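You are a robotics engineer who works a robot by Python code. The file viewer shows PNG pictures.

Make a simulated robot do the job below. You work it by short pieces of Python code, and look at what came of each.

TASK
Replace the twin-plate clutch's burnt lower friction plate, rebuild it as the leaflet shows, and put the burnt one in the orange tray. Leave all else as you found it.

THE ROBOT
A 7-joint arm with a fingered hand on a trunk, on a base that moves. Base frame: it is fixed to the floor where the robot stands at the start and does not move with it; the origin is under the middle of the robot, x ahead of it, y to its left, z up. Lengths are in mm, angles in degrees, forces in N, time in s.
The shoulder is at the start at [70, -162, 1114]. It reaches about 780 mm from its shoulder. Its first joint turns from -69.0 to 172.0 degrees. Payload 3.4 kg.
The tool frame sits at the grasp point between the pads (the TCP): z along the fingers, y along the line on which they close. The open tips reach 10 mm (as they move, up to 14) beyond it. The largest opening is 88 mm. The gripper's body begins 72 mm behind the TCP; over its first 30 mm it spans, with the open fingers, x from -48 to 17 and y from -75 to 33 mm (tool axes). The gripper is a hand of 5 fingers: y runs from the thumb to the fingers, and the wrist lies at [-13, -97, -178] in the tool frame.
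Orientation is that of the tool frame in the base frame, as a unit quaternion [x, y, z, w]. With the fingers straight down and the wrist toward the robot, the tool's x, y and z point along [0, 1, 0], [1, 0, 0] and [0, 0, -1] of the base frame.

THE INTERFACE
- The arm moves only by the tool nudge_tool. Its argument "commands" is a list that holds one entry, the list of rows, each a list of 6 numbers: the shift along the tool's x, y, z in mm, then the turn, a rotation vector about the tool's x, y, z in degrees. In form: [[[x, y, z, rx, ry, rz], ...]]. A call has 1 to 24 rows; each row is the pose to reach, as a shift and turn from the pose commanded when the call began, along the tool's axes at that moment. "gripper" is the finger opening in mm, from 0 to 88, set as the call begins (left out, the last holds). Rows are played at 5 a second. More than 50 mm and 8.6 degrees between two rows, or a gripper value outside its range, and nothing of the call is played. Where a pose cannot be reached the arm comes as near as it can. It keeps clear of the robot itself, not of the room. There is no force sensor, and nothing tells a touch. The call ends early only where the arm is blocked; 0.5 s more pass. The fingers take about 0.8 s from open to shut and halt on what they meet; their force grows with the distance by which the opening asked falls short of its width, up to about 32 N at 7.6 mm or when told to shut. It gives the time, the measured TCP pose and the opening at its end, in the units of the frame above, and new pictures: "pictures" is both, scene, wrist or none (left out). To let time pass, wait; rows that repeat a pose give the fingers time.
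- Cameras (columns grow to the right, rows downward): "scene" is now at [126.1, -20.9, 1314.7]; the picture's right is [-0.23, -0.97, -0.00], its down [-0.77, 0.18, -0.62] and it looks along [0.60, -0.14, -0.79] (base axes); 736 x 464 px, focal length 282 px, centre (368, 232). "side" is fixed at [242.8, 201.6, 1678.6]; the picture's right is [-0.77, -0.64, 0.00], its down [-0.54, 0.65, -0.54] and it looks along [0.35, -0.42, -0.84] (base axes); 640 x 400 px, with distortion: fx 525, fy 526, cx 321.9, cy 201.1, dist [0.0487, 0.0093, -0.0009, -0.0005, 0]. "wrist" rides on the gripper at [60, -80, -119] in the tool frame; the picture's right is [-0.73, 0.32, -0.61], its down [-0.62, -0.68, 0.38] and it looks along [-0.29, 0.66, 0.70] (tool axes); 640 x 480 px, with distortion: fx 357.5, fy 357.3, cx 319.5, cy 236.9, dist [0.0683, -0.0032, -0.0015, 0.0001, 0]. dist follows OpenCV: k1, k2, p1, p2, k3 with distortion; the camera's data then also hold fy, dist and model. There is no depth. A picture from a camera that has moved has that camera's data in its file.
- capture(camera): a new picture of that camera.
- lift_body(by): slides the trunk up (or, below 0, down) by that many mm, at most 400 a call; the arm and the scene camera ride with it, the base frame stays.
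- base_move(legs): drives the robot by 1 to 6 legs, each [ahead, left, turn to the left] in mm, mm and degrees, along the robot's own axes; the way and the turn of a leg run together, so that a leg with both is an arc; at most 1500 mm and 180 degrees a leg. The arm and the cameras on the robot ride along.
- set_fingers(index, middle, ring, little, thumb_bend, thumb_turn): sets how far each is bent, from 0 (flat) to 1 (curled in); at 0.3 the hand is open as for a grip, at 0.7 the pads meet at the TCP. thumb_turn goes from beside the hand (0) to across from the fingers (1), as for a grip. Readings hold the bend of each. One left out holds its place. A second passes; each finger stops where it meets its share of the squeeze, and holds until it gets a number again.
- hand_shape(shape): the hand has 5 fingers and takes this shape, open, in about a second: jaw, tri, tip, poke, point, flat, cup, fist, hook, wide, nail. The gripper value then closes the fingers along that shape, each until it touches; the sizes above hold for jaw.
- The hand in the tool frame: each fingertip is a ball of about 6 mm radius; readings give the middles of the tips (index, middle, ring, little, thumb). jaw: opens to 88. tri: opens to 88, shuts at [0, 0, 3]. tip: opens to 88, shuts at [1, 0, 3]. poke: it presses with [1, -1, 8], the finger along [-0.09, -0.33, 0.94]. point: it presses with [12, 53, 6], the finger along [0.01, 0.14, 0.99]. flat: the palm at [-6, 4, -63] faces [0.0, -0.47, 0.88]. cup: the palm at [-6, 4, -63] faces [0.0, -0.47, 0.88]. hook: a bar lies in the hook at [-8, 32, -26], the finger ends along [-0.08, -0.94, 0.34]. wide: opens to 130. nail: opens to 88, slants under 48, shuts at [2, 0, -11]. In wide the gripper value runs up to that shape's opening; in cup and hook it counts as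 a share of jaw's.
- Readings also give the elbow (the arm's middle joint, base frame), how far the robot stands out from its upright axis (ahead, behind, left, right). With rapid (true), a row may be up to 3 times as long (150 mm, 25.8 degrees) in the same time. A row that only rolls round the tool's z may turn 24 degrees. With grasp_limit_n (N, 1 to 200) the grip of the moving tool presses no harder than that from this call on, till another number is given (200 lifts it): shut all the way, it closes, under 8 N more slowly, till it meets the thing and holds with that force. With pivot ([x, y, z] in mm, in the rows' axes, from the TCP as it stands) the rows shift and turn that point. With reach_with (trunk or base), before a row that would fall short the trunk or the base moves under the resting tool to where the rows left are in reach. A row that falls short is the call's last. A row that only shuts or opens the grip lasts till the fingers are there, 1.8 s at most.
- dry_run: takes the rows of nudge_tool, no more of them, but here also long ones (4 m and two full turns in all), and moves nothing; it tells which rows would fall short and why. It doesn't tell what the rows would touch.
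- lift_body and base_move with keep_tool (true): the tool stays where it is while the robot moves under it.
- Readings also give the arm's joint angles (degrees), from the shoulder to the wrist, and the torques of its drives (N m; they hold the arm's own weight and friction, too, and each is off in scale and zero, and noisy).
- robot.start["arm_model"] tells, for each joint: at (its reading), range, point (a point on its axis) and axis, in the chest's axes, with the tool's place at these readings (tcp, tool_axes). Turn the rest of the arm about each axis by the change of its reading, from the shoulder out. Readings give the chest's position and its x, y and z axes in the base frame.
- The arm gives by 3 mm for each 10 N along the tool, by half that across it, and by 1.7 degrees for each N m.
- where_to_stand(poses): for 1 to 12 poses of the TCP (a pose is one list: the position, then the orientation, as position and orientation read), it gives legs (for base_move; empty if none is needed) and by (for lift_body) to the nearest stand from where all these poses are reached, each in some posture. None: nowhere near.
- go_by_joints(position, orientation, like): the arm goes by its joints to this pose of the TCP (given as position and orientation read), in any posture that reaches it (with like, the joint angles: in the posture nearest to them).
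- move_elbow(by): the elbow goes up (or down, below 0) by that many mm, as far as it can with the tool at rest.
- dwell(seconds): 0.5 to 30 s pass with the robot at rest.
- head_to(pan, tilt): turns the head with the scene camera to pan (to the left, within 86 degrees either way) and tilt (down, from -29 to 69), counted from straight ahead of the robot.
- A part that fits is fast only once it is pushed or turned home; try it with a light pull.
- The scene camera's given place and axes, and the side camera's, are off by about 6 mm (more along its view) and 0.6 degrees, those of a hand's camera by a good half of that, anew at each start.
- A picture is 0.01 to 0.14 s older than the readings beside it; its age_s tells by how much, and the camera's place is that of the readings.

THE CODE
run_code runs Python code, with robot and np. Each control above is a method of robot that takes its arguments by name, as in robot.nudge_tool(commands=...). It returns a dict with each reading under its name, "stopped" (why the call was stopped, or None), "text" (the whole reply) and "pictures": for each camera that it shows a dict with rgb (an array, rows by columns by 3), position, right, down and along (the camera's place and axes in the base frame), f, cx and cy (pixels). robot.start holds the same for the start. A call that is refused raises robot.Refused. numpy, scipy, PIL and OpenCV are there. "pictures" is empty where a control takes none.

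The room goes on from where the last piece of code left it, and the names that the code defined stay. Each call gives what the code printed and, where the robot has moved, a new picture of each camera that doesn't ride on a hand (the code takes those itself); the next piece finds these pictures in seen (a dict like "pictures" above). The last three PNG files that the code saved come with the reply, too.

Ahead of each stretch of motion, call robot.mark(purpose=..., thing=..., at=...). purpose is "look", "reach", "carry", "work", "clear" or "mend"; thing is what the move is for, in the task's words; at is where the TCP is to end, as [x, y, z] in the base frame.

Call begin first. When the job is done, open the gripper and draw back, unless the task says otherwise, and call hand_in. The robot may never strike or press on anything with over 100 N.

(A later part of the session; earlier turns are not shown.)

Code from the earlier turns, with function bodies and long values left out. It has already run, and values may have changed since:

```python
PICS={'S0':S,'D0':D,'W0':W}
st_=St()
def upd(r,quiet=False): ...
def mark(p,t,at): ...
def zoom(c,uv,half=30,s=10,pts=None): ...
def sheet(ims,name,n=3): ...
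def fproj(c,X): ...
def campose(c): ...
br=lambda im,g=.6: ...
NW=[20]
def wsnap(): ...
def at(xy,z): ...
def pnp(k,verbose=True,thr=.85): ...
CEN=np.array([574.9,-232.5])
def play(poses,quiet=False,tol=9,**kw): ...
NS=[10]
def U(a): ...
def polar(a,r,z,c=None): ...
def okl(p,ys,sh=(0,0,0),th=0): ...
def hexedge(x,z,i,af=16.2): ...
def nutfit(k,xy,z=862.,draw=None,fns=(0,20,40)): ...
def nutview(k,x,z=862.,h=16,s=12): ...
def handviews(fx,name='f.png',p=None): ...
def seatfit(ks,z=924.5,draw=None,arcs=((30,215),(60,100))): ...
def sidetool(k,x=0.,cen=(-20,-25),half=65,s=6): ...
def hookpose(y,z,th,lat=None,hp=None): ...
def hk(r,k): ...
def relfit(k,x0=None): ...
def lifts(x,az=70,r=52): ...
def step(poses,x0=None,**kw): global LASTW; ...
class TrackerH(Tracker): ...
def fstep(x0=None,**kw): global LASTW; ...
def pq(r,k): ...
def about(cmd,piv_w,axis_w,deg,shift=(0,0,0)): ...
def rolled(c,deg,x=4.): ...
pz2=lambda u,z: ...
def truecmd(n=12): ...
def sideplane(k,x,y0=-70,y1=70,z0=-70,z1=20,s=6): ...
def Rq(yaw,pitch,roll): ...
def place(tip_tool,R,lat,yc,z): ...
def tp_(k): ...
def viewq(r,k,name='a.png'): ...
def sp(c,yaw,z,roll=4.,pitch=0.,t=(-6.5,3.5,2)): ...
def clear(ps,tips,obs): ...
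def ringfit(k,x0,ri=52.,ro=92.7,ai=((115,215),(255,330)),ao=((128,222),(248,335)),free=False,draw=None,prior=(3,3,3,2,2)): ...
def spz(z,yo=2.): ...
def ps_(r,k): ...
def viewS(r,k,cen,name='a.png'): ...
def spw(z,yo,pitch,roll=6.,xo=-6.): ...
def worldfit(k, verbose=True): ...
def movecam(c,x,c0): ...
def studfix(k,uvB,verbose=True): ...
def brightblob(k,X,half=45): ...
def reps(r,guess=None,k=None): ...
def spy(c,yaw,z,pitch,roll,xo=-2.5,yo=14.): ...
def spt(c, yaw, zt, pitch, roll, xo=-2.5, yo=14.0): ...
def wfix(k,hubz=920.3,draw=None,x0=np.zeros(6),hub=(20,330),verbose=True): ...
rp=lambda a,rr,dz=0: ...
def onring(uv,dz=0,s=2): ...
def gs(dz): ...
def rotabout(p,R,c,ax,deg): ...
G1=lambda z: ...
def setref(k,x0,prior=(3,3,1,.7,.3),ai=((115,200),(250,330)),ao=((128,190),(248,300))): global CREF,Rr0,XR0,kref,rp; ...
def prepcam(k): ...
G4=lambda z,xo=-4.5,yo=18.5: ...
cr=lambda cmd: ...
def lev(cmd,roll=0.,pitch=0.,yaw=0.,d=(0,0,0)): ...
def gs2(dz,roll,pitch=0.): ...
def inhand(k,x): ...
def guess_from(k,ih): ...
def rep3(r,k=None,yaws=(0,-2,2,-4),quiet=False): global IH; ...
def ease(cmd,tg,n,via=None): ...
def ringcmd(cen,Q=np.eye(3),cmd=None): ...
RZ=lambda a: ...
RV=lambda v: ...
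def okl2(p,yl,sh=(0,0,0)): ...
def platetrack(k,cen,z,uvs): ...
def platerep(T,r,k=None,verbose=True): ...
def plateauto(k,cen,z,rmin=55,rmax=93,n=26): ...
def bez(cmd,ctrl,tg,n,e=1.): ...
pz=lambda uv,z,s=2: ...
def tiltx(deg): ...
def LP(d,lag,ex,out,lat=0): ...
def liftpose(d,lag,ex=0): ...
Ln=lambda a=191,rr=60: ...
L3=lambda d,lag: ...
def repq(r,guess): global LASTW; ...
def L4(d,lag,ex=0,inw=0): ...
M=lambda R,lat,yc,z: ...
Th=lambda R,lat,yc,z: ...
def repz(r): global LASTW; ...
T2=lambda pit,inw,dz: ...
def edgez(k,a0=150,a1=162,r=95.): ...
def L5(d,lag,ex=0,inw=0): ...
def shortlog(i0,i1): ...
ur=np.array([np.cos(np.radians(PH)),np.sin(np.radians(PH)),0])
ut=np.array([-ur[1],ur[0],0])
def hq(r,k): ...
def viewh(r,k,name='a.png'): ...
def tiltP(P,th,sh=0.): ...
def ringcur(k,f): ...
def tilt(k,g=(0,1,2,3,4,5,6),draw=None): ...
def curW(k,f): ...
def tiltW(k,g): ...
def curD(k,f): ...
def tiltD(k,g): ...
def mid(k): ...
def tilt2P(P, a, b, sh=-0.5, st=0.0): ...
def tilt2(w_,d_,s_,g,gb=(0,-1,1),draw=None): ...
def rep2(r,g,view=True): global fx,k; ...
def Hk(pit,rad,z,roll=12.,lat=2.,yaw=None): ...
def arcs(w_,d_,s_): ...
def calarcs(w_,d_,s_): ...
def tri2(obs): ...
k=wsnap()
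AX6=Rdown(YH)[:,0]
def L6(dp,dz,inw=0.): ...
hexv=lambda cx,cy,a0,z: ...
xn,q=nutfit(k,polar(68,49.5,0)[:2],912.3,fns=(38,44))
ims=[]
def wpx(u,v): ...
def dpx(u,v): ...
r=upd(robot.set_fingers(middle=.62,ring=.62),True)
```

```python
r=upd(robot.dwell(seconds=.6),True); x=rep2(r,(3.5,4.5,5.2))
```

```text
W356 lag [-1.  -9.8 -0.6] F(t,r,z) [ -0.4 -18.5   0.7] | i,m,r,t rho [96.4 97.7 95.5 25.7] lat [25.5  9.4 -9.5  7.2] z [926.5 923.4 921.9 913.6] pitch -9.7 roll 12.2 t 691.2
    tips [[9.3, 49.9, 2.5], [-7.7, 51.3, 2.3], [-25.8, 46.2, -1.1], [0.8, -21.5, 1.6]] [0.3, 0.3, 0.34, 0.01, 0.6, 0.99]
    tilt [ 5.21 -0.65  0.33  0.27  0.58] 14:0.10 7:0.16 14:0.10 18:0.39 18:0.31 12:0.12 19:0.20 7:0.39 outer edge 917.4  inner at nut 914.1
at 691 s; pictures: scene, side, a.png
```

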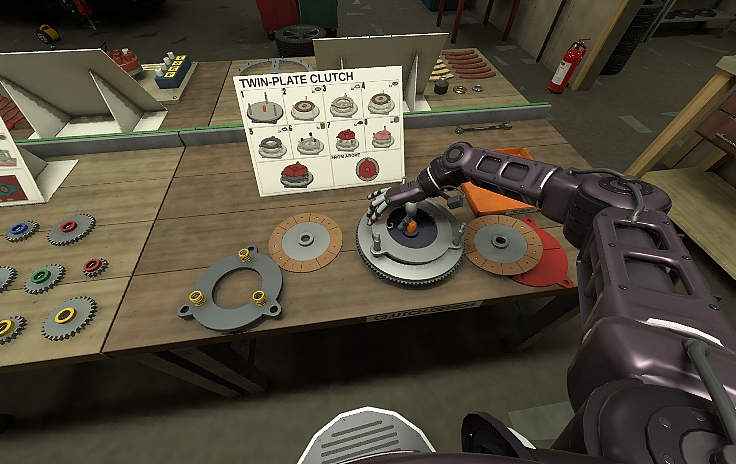

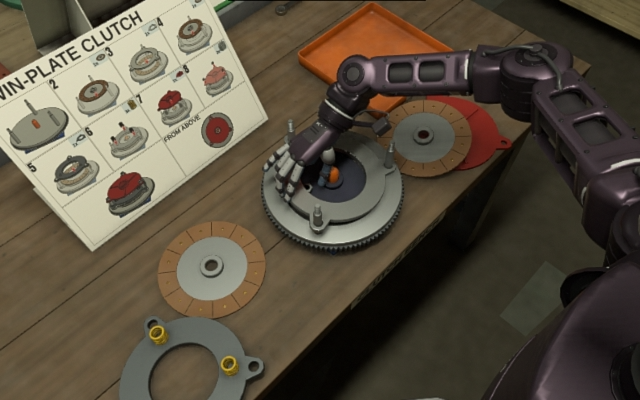

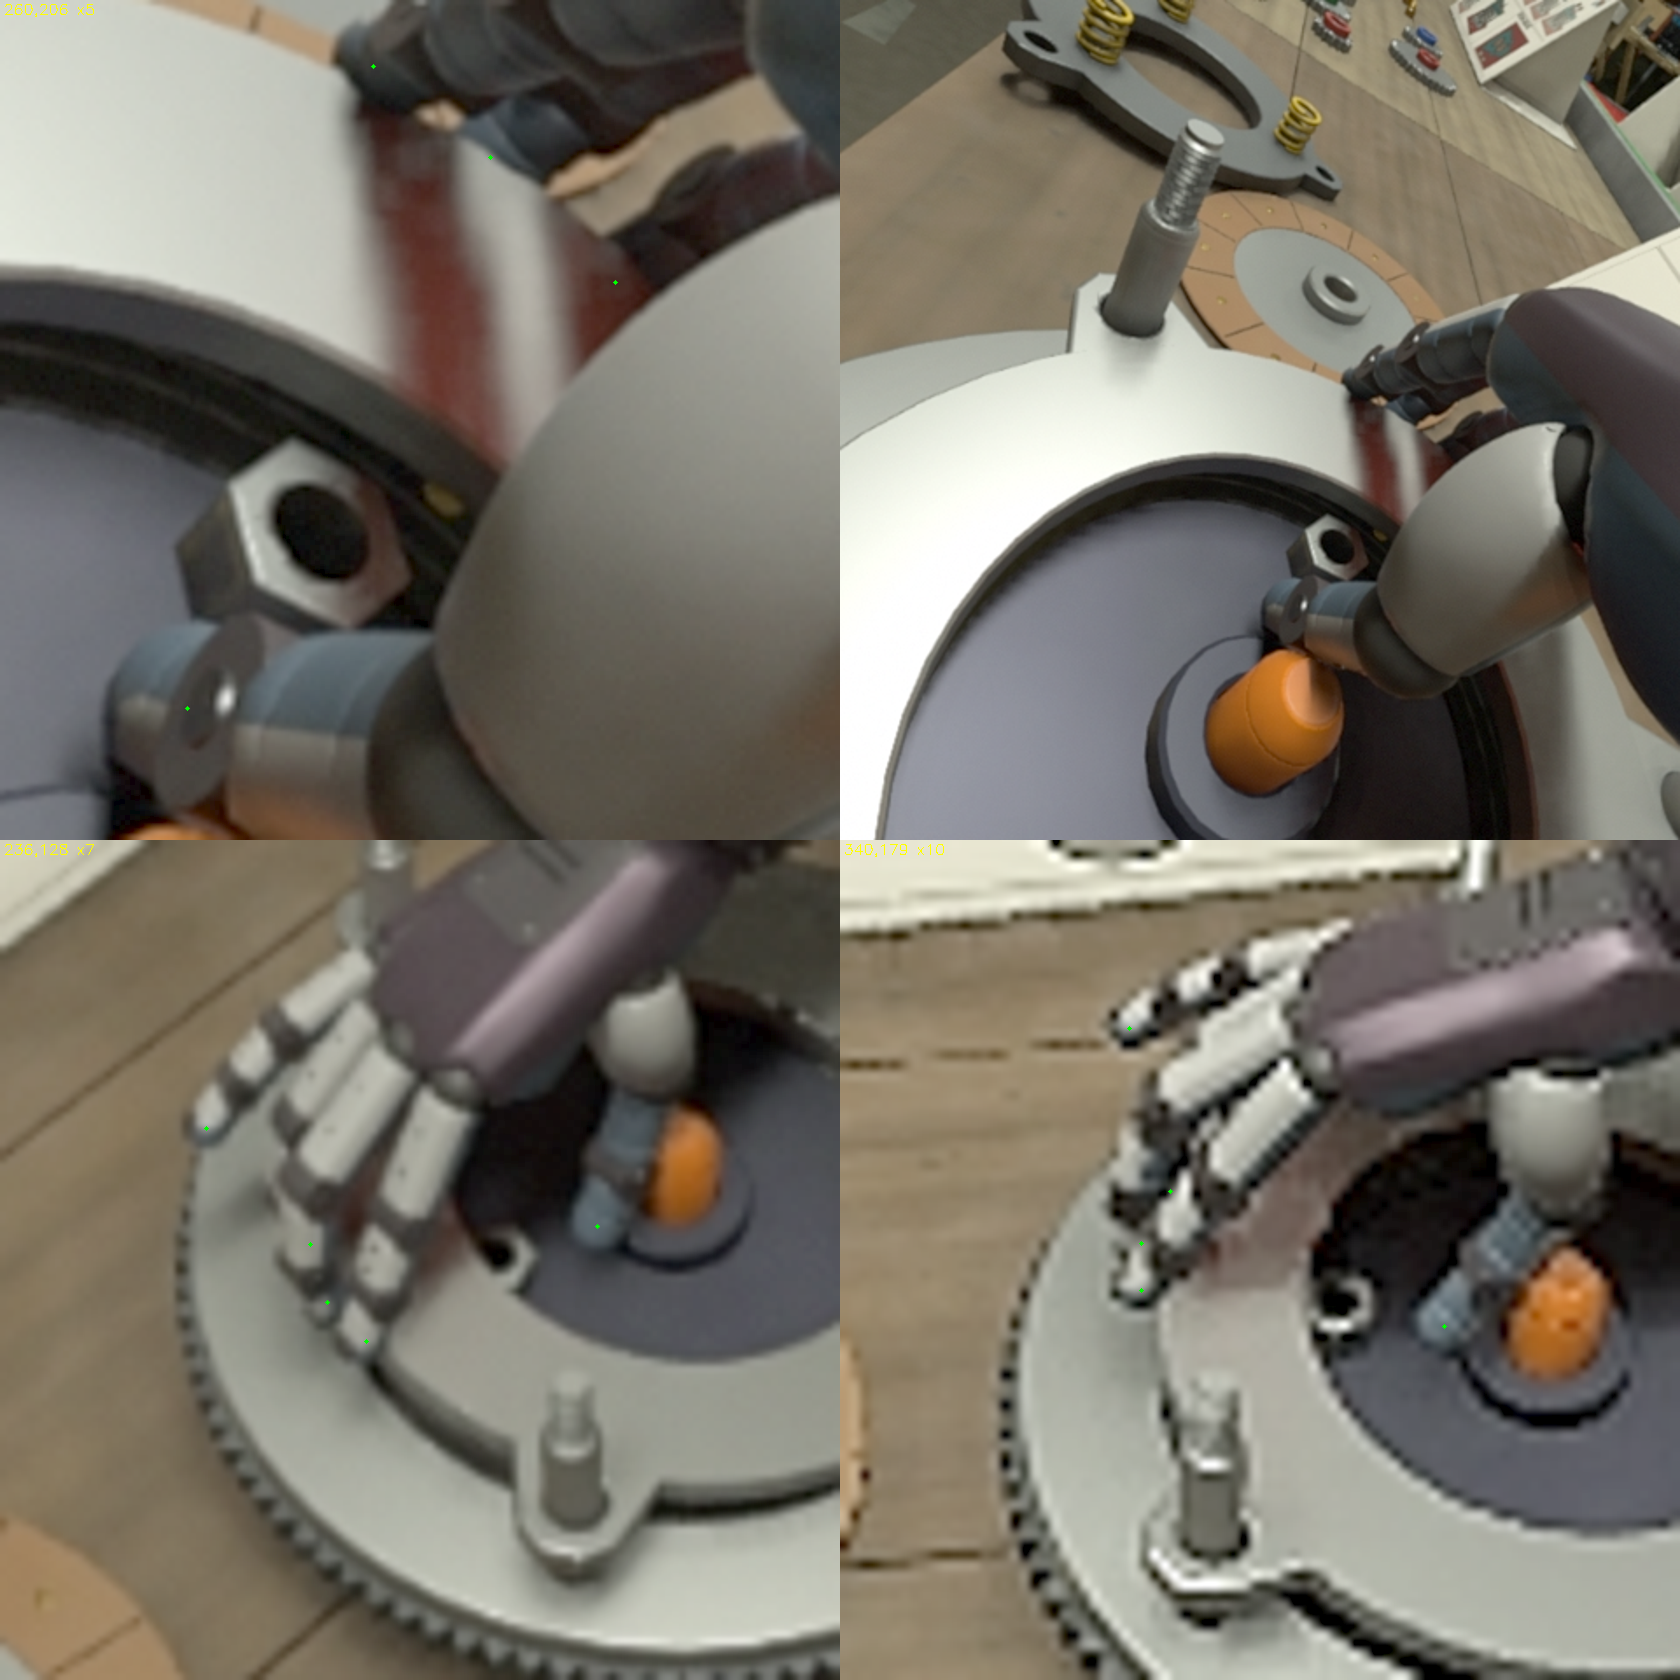

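```python
r=upd(robot.set_fingers(thumb_bend=.625),True); x=rep2(r,(3.5,4.5,5.2))
```

```text
W357 lag [-0.7 -8.9  0.4] F(t,r,z) [  1.1 -17.8   1.5] | i,m,r,t rho [96.8 97.8 95.4 31.5] lat [24.6  9.6 -9.8  5.6] z [926.6 923.3 920.8 912.3] pitch -10.0 roll 12.2 t 692.2
    tips [[8.4, 51.5, 1.8], [-7.4, 52.4, 1.9], [-26.1, 46.9, -0.6], [-1.7, -14.7, 2.4]] [0.29, 0.29, 0.33, 0.01, 0.64, 1.0]
    tilt [ 5.14 -0.52  0.15  0.36  0.48] 14:0.11 8:0.20 14:0.13 18:0.40 19:0.31 12:0.11 19:0.26 6:0.35 outer edge 917.1  inner at nut 913.9
at 692 s; pictures: scene, side, a.png
```

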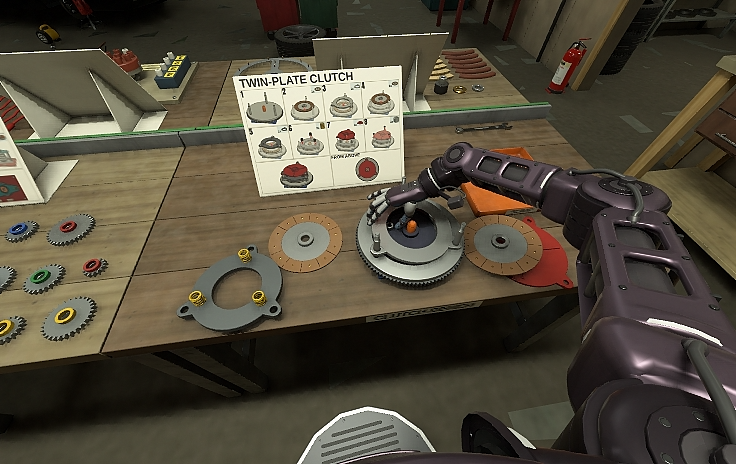

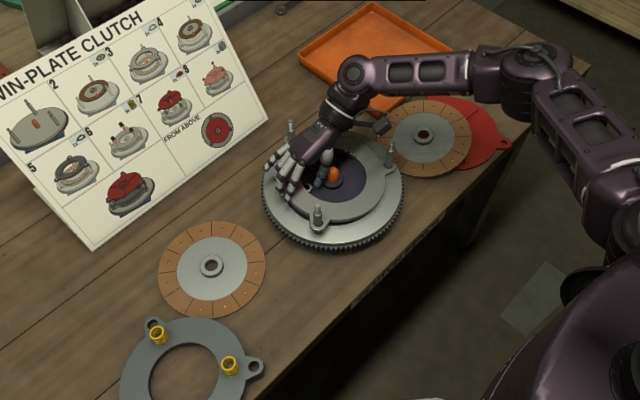

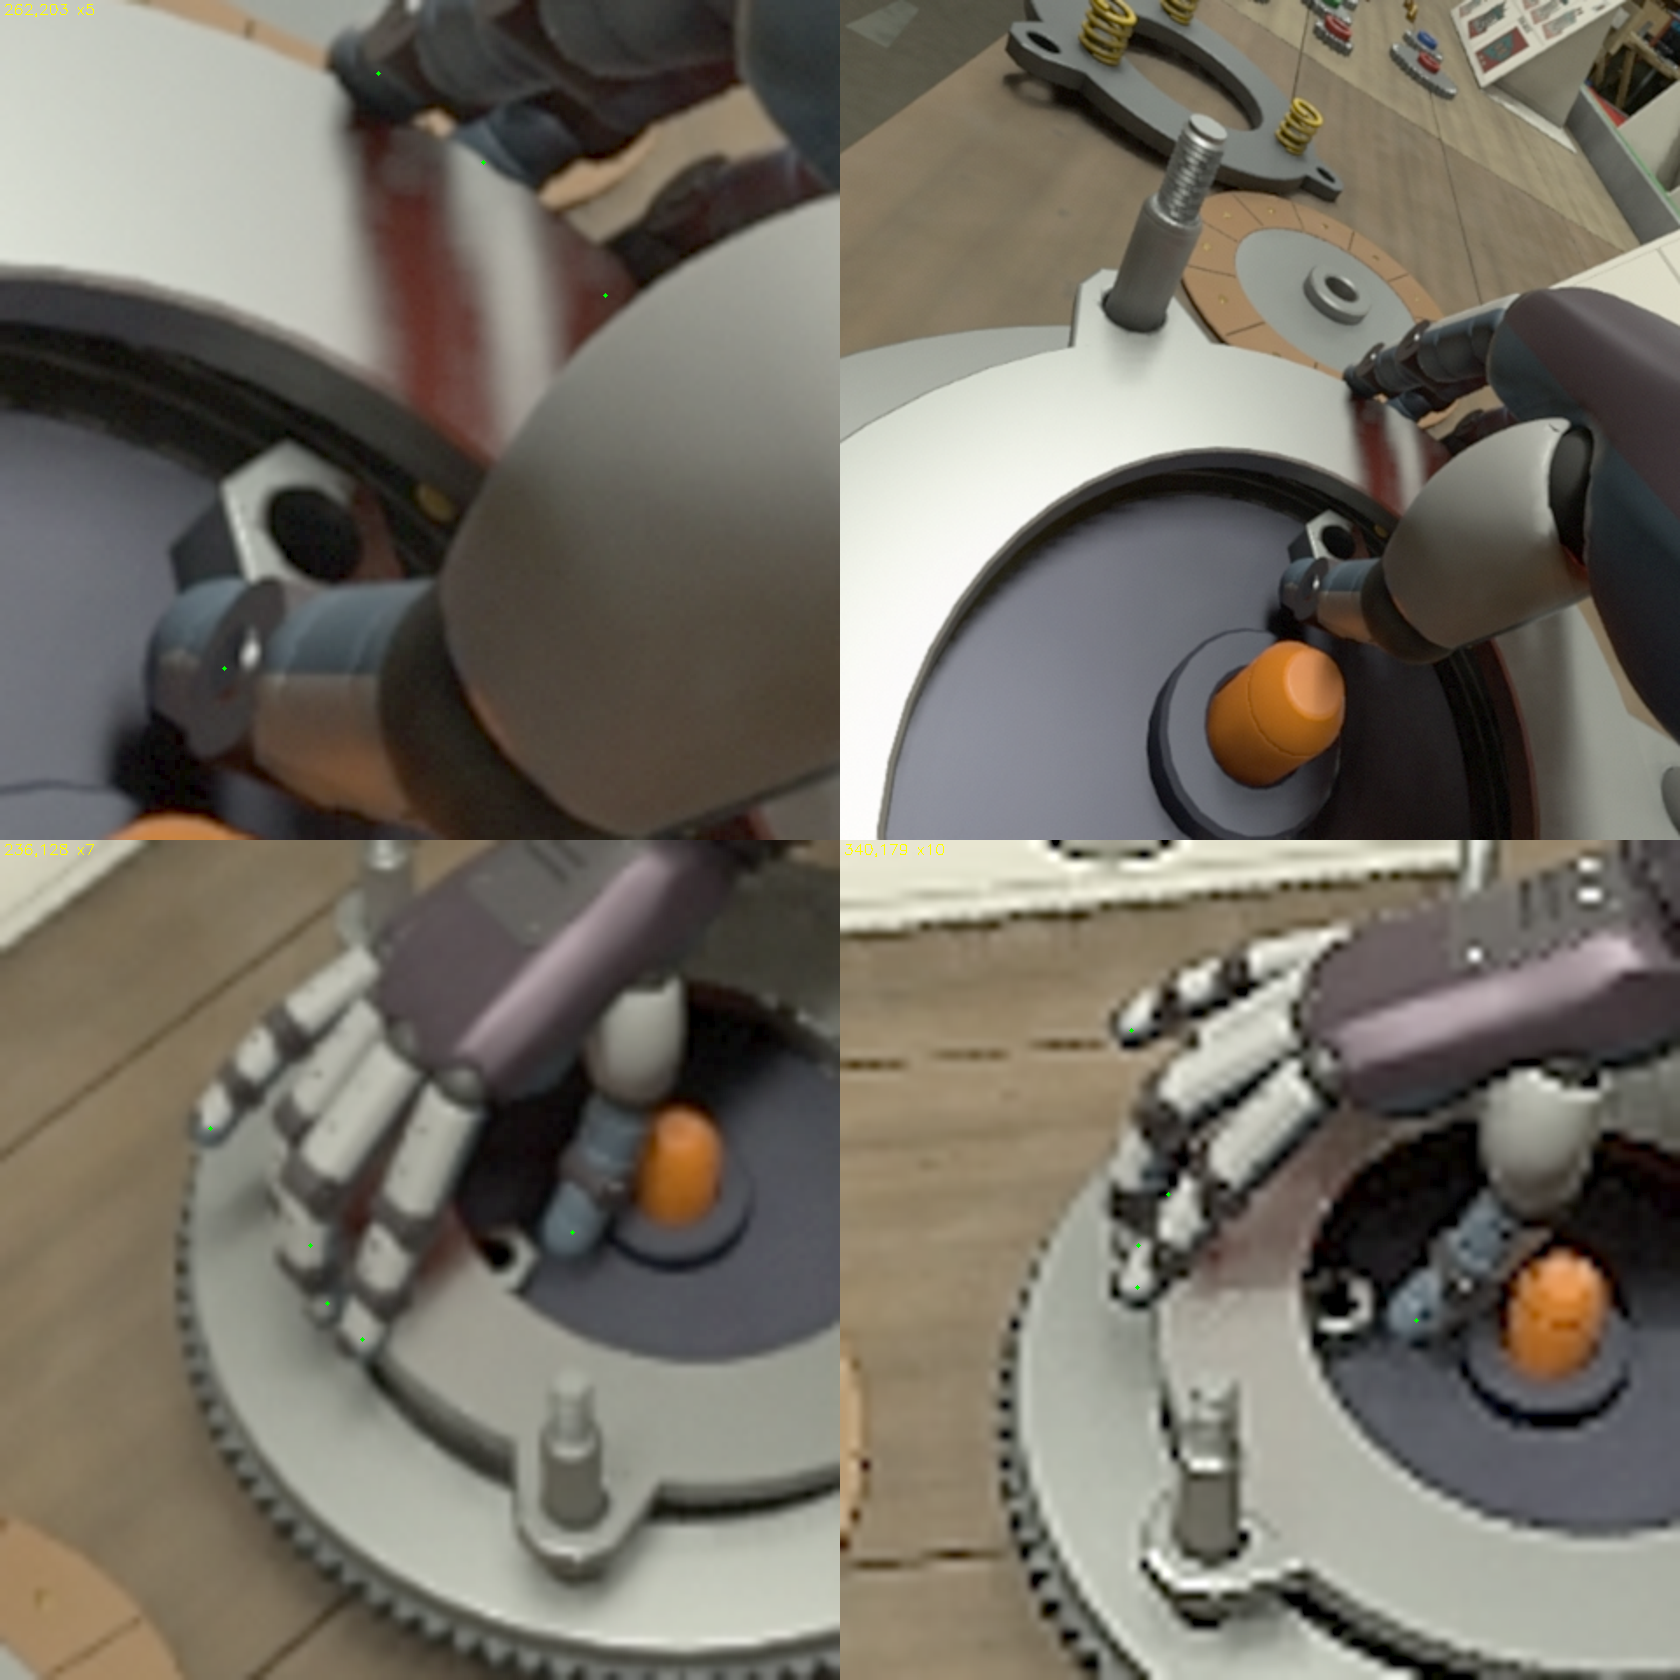

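```python
mark('work','nut',st_.cmd[0])
r=upd(robot.set_fingers(thumb_bend=.655),True); k=wsnap(); pnp(k,False); hq(r,k)
cg7=(st_.cmd[0].copy(),st_.cmd[1].copy()); PV7=cg7[0]+cg7[1]@np.array([-12,48.,-1])
def L7(dp,dz,inw=0.): return about(cg7,PV7,AX6,dp,np.array([0,0,dz])-inw*ur)
r=play([L7(-1.5,.2,1),L7(-3.5,.4,2),L7(-5.5,.5,3)],quiet=True,tol=26)
x=rep2(r,(3.5,4.5,5.2))
```

```text
W358 lag [-0.6 -8.8  0.4] F(t,r,z) [  0.7 -17.7   1.3] | i,m,r,t rho [96.7 97.7 95.4 33.9] lat [24.6  9.5 -9.8  5.7] z [926.6 923.3 920.8 913.3] pitch -10.0 roll 12.2 t 693.1
    tips [[8.4, 51.5, 1.8], [-7.4, 52.4, 1.9], [-26.1, 46.9, -0.6], [-1.9, -12.0, 1.8]] [0.29, 0.29, 0.33, 0.01, 0.66, 1.0]
W359 lag [ -1.6 -11.1  -0.1] F(t,r,z) [  2.4 -22.5   2.9] | i,m,r,t rho [96.2 97.9 96.2 34.6] lat [25.9 10.  -9.7  6.8] z [927.7 924.2 922.3 908.9] pitch -15.2 roll 11.9 t 694.1
    tips [[9.0, 51.6, 1.8], [-7.9, 53.0, 2.3], [-26.9, 48.2, -1.2], [-1.9, -12.0, 1.8]] [0.28, 0.28, 0.32, 0.01, 0.66, 1.0]
    tilt [ 5.19 -0.63 -0.45  1.27  0.99] 14:0.16 8:0.18 14:0.13 18:0.37 19:0.31 12:0.09 18:0.33 6:0.38 outer edge 917.3  inner at nut 914.0
at 694 s; pictures: scene, side, a.png
```

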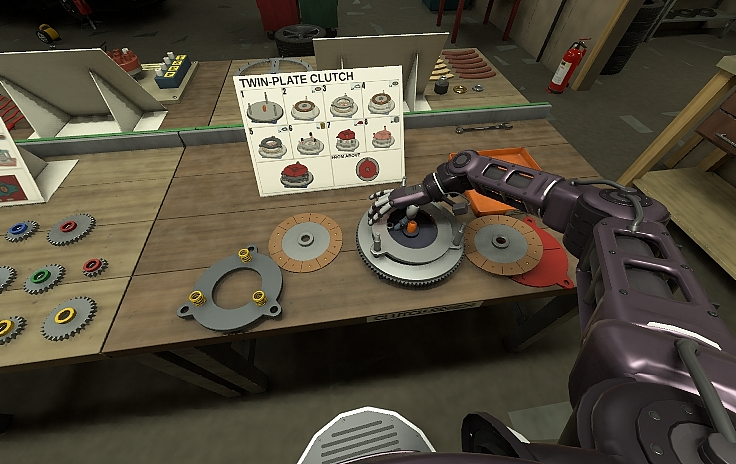

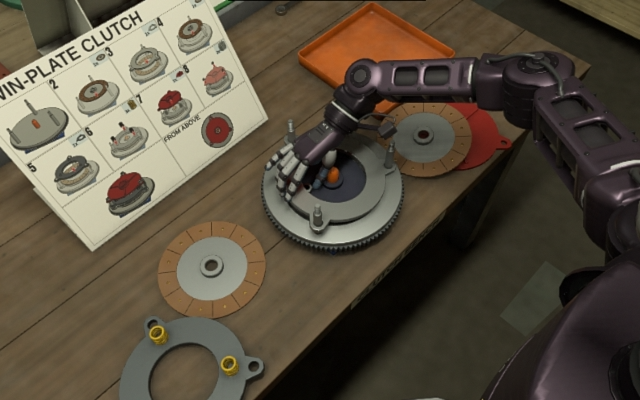

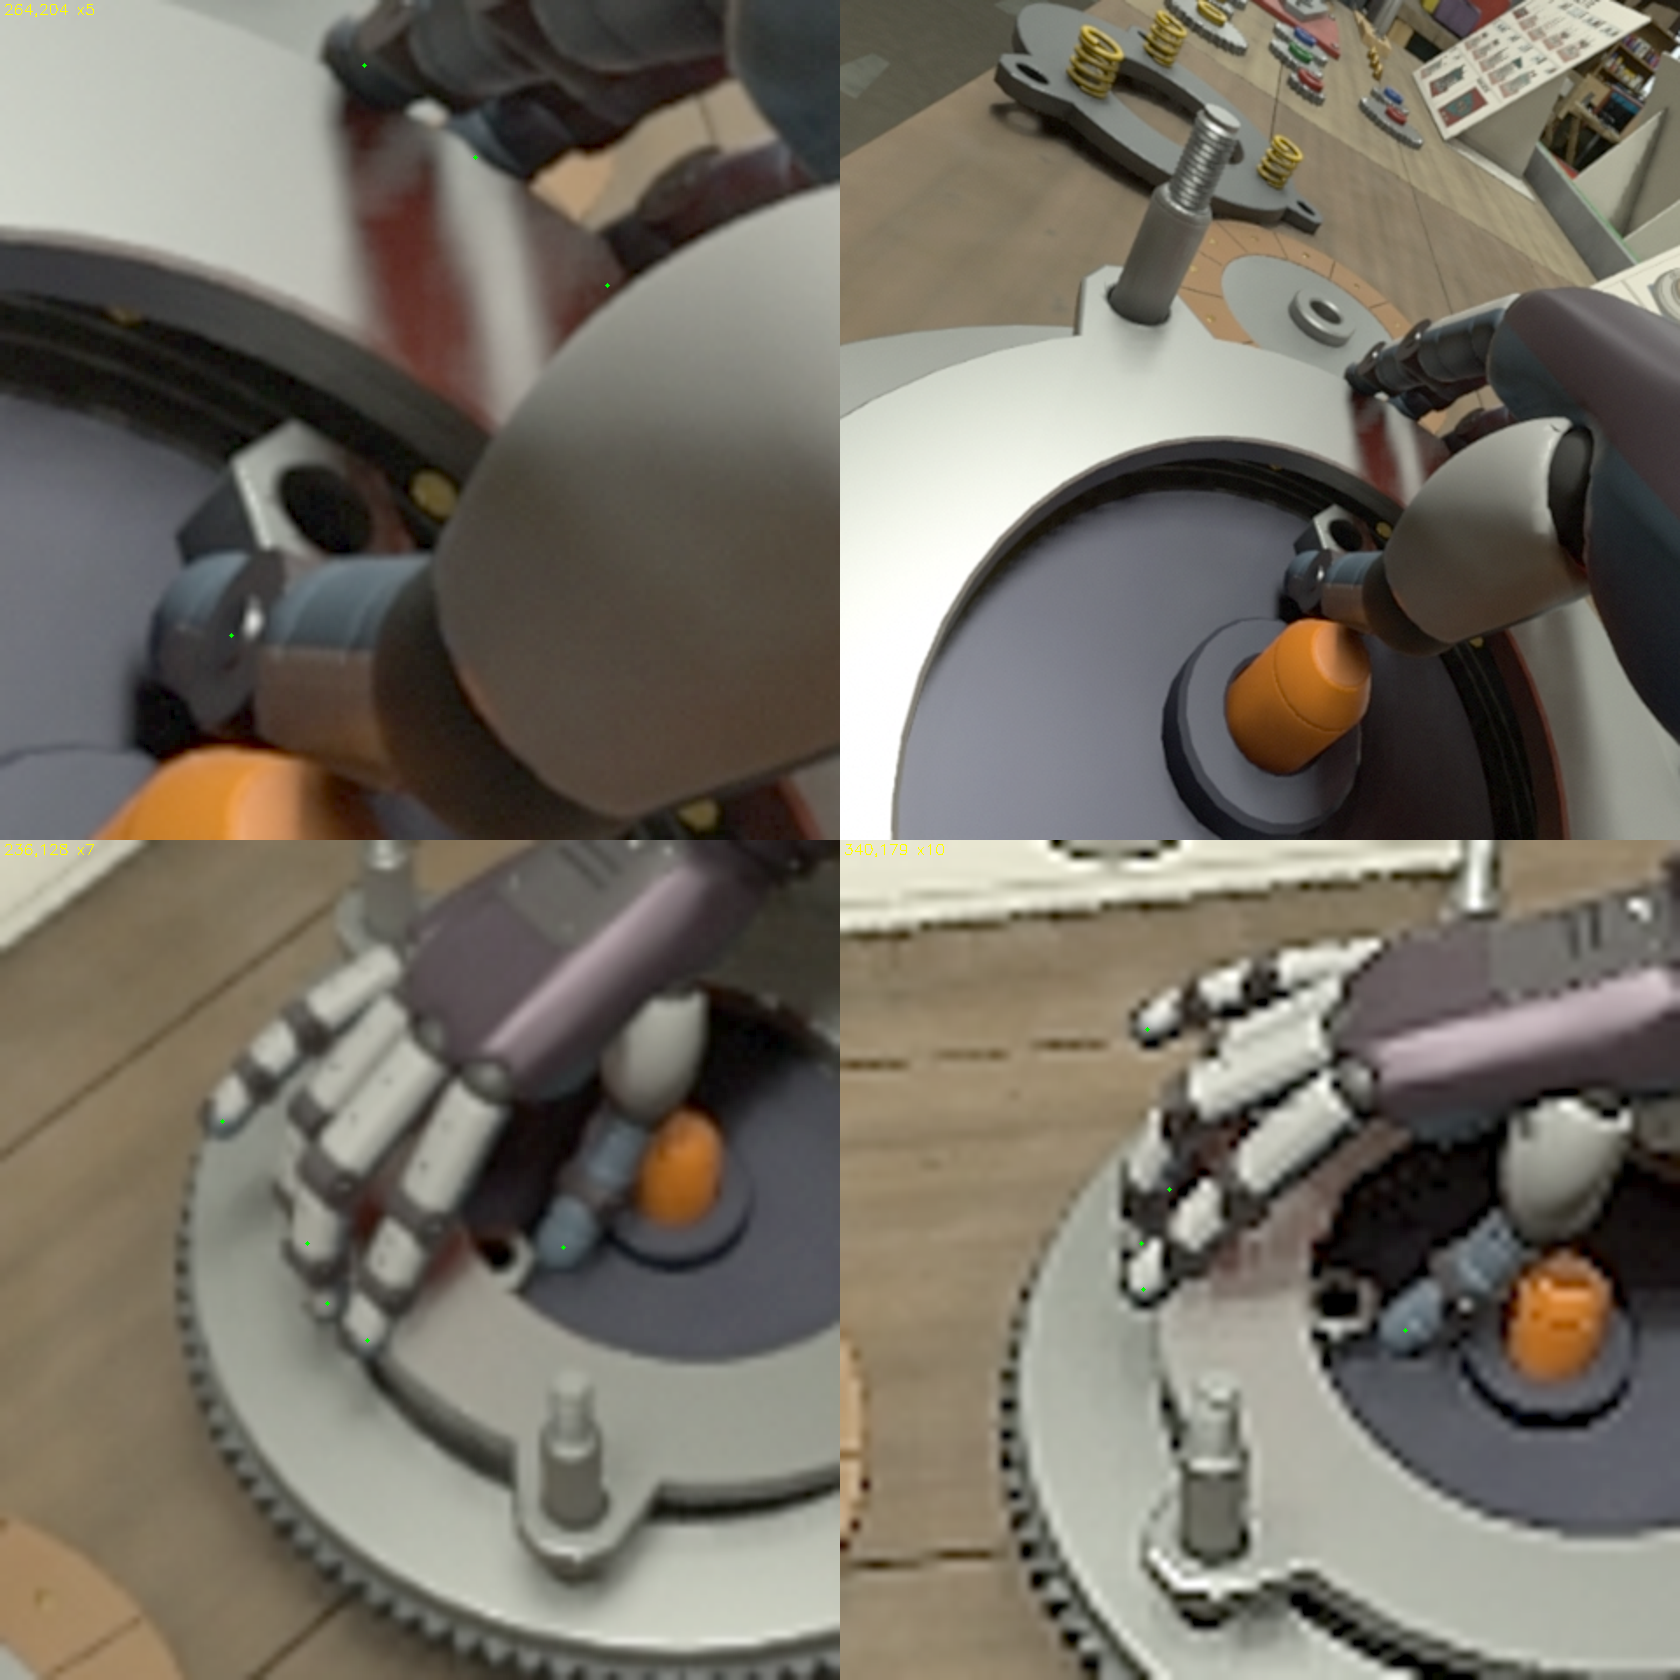

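```python
r=play([L7(-6.8,.3,3),L7(-8,0,3)],quiet=True,tol=26); k=wsnap(); pnp(k,False); hq(r,k)
r=upd(robot.set_fingers(thumb_bend=.695),True)
x=rep2(r,(3.5,4.5,5.2))
sheet([br(zoom(PICS[kk],fproj(PICS[kk],polar(69,52,908)[None])[0],42,9),.45) for kk in ('W%d'%(NW[0]-1),k)],'b.png',2)
```

```text
W360 lag [ -0.5 -11.4  -0.2] F(t,r,z) [  1.4 -21.2   1.3] | i,m,r,t rho [96.1 98.2 96.7 36.7] lat [ 25.    9.2 -10.    6.4] z [927.4 924.  920.9 906.2] pitch -17.6 roll 11.7 t 695.0
    tips [[9.0, 51.6, 1.8], [-7.9, 53.0, 2.3], [-26.5, 47.9, -0.1], [-1.4, -10.8, 2.0]] [0.28, 0.28, 0.33, 0.01, 0.66, 1.0]
W361 lag [ -0.9 -10.6  -0.7] F(t,r,z) [  1.5 -22.8   2.1] | i,m,r,t rho [95.4 97.3 95.7 39. ] lat [25.3  9.5 -9.6 13.4] z [928.  924.6 921.5 907.2] pitch -17.7 roll 11.7 t 696.0
    tips [[9.0, 51.6, 1.8], [-7.9, 53.0, 2.3], [-26.5, 47.9, -0.1], [4.7, -8.6, 3.5]] [0.28, 0.28, 0.32, 0.01, 0.73, 0.98]
    tilt [ 5.27 -0.77 -0.07  0.79  0.82] 14:0.18 10:0.19 14:0.09 18:0.39 19:0.28 12:0.07 19:0.26 6:0.51 outer edge 917.6  inner at nut 914.3
at 696 s; pictures: scene, side, a.png, b.png
```

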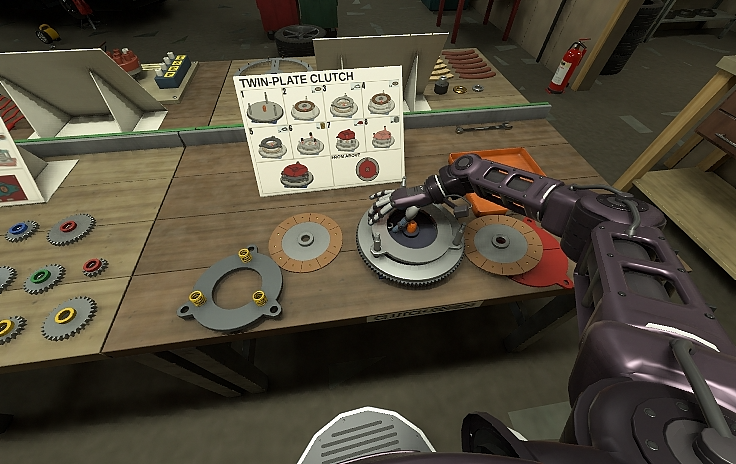

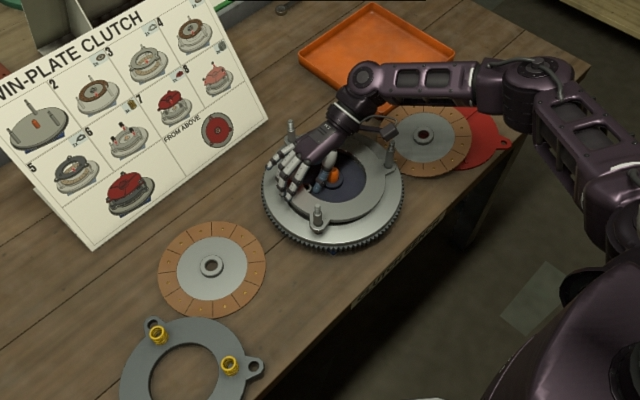

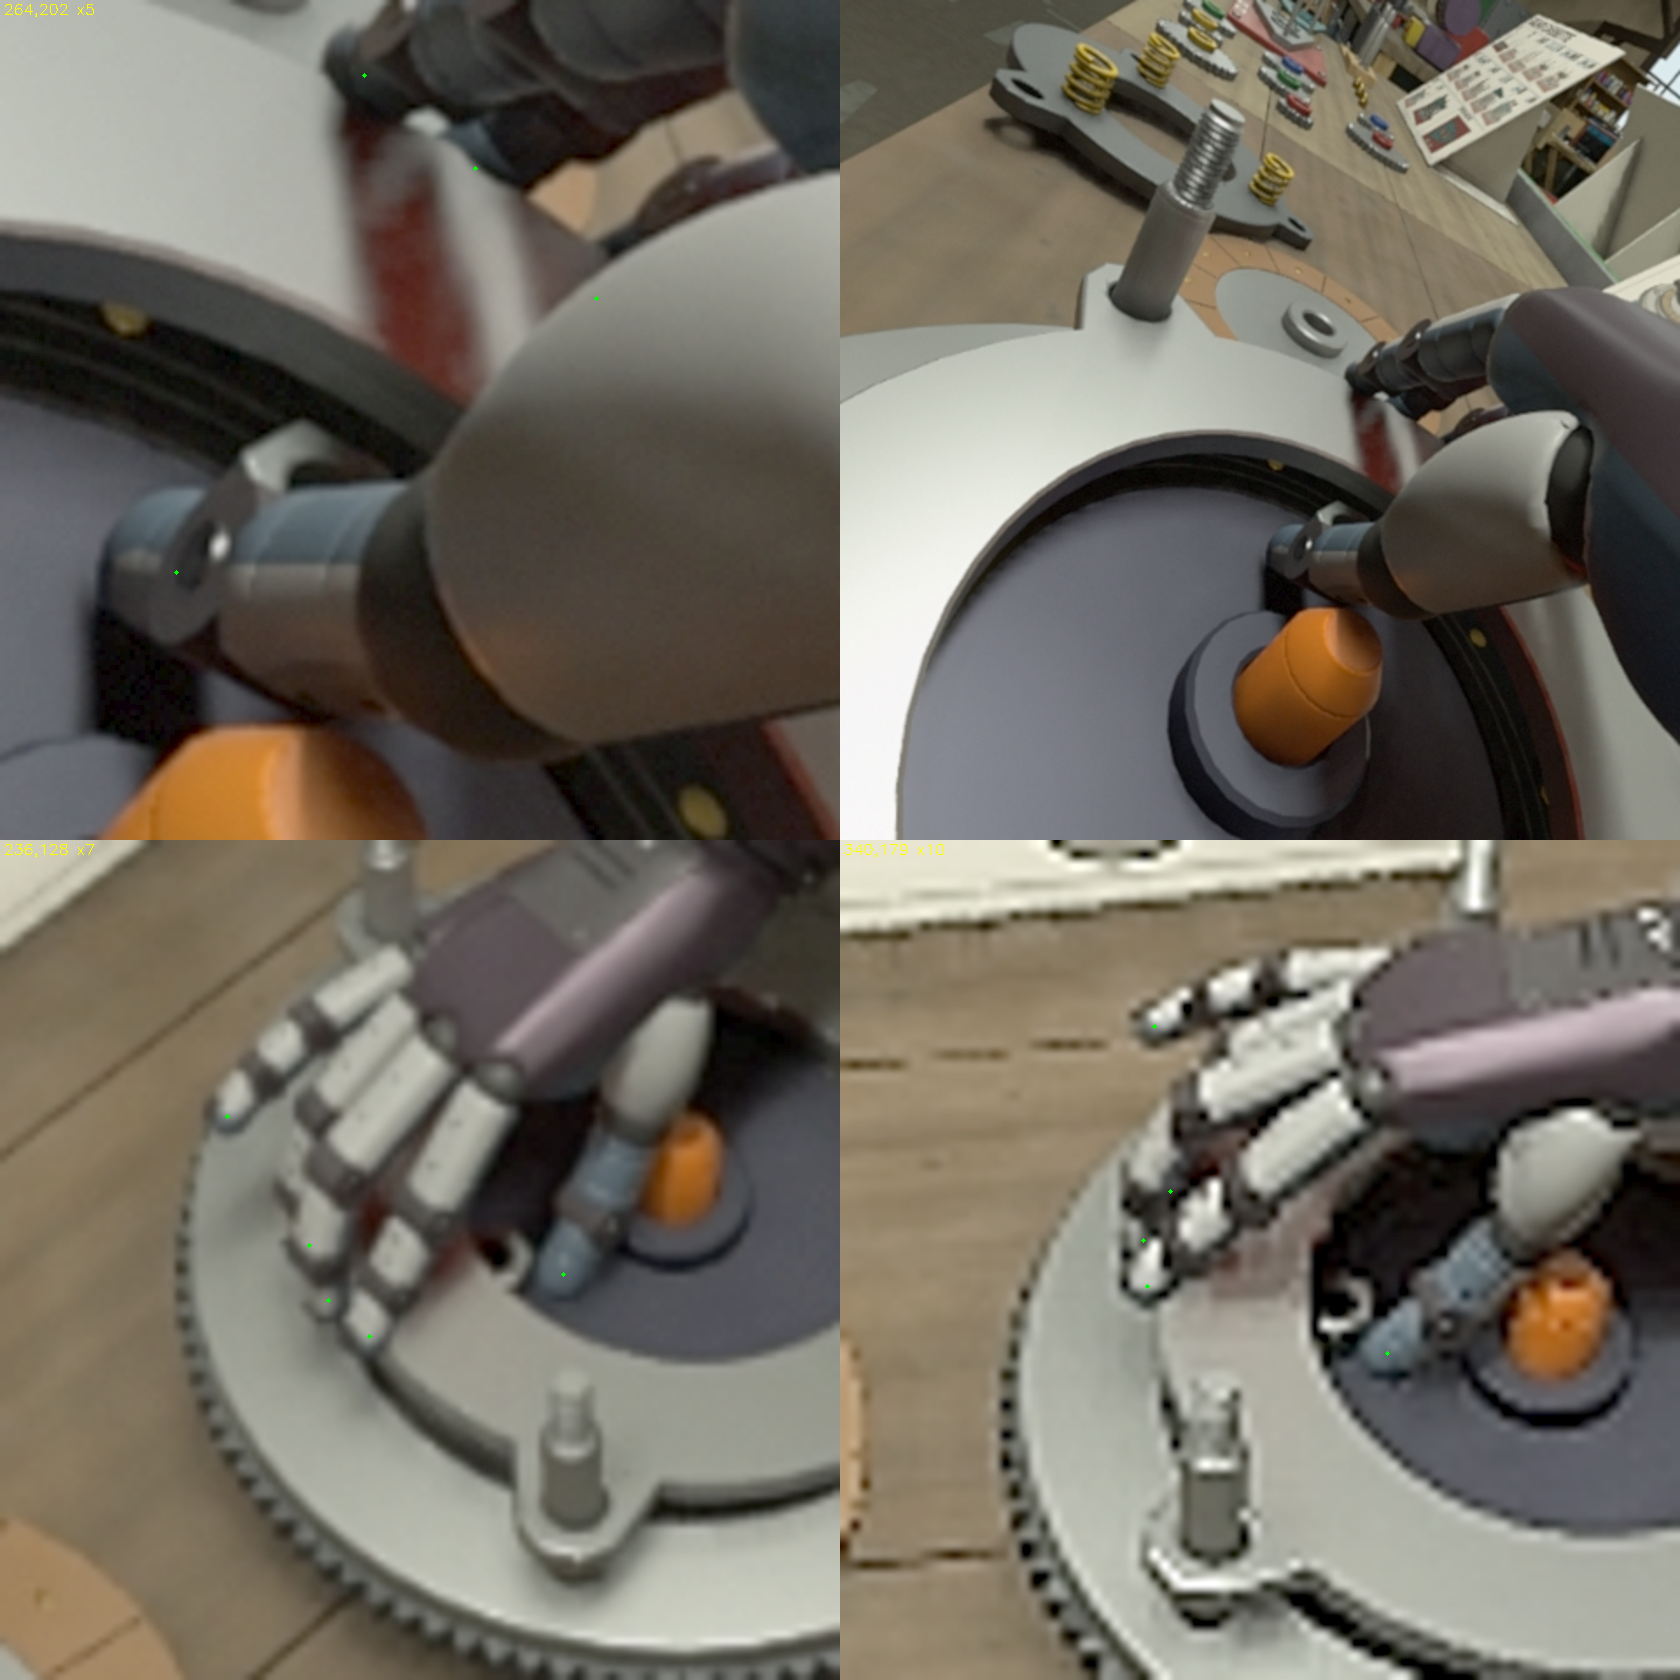

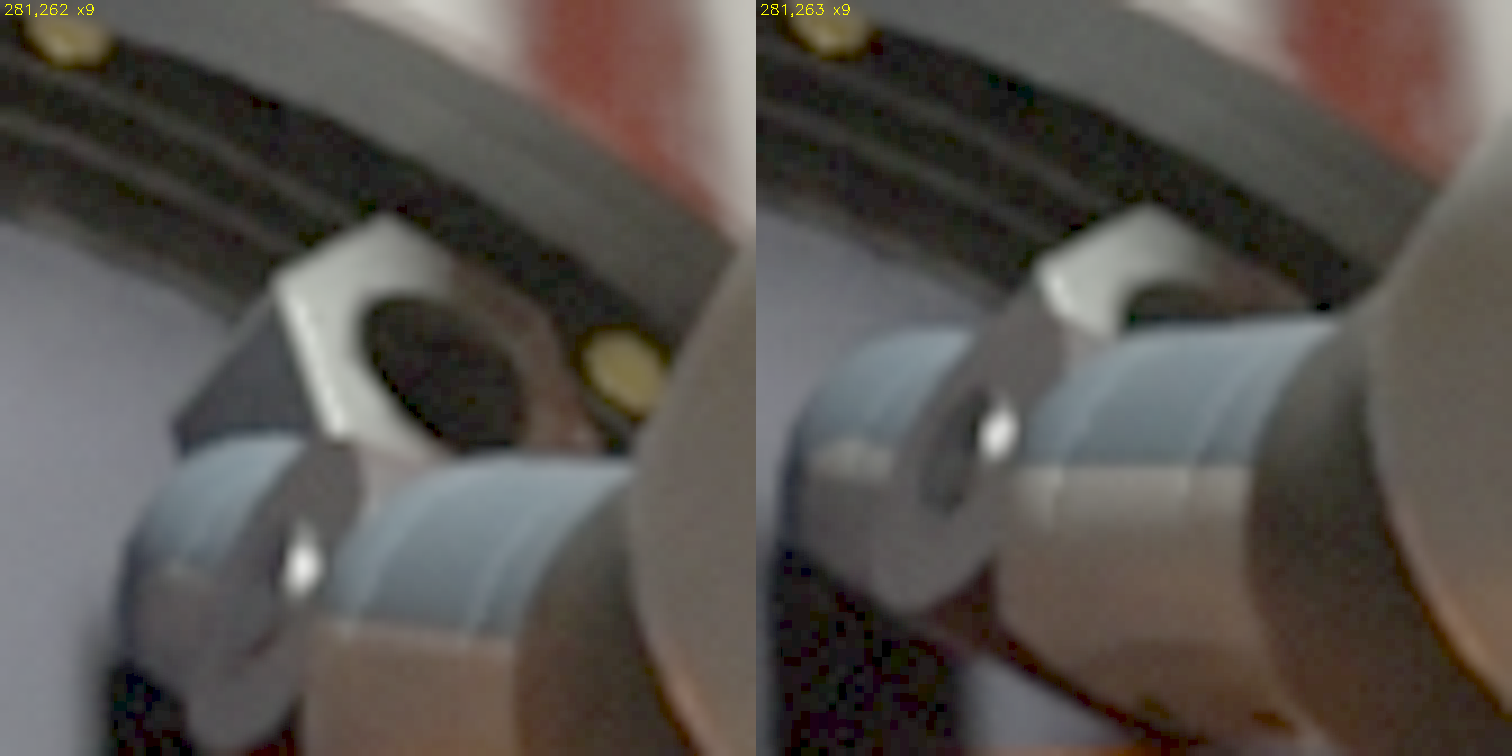

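```python
r=play([L7(-6.5,0,4.5),L7(-4.5,-.2,5),L7(-2.8,-.4,5)],quiet=True,tol=26)
x=rep2(r,(3.5,4.5,5.2))
sheet([br(zoom(PICS[kk],fproj(PICS[kk],polar(69,52,908)[None])[0],42,9),.45) for kk in ('W358',k)],'b.png',2)
```

```text
W362 lag [ -1.6 -11.2   0.1] F(t,r,z) [  1.8 -23.1   3.2] | i,m,r,t rho [95.5 96.5 94.  36.6] lat [25.1  9.5 -9.4 13.9] z [927.1 923.5 922.  910.9] pitch -12.9 roll 11.9 t 696.9
    tips [[8.0, 52.8, 1.6], [-8.4, 53.7, 2.0], [-26.5, 48.3, -1.6], [4.7, -8.6, 3.5]] [0.27, 0.27, 0.31, 0.01, 0.74, 0.98]
    tilt [ 5.11 -0.62 -0.63  0.45  0.48] 14:0.14 10:0.06 14:0.16 18:0.39 18:0.27 12:0.11 18:0.31 6:0.39 outer edge 917.0  inner at nut 913.8
at 697 s; pictures: scene, side, a.png, b.png
```

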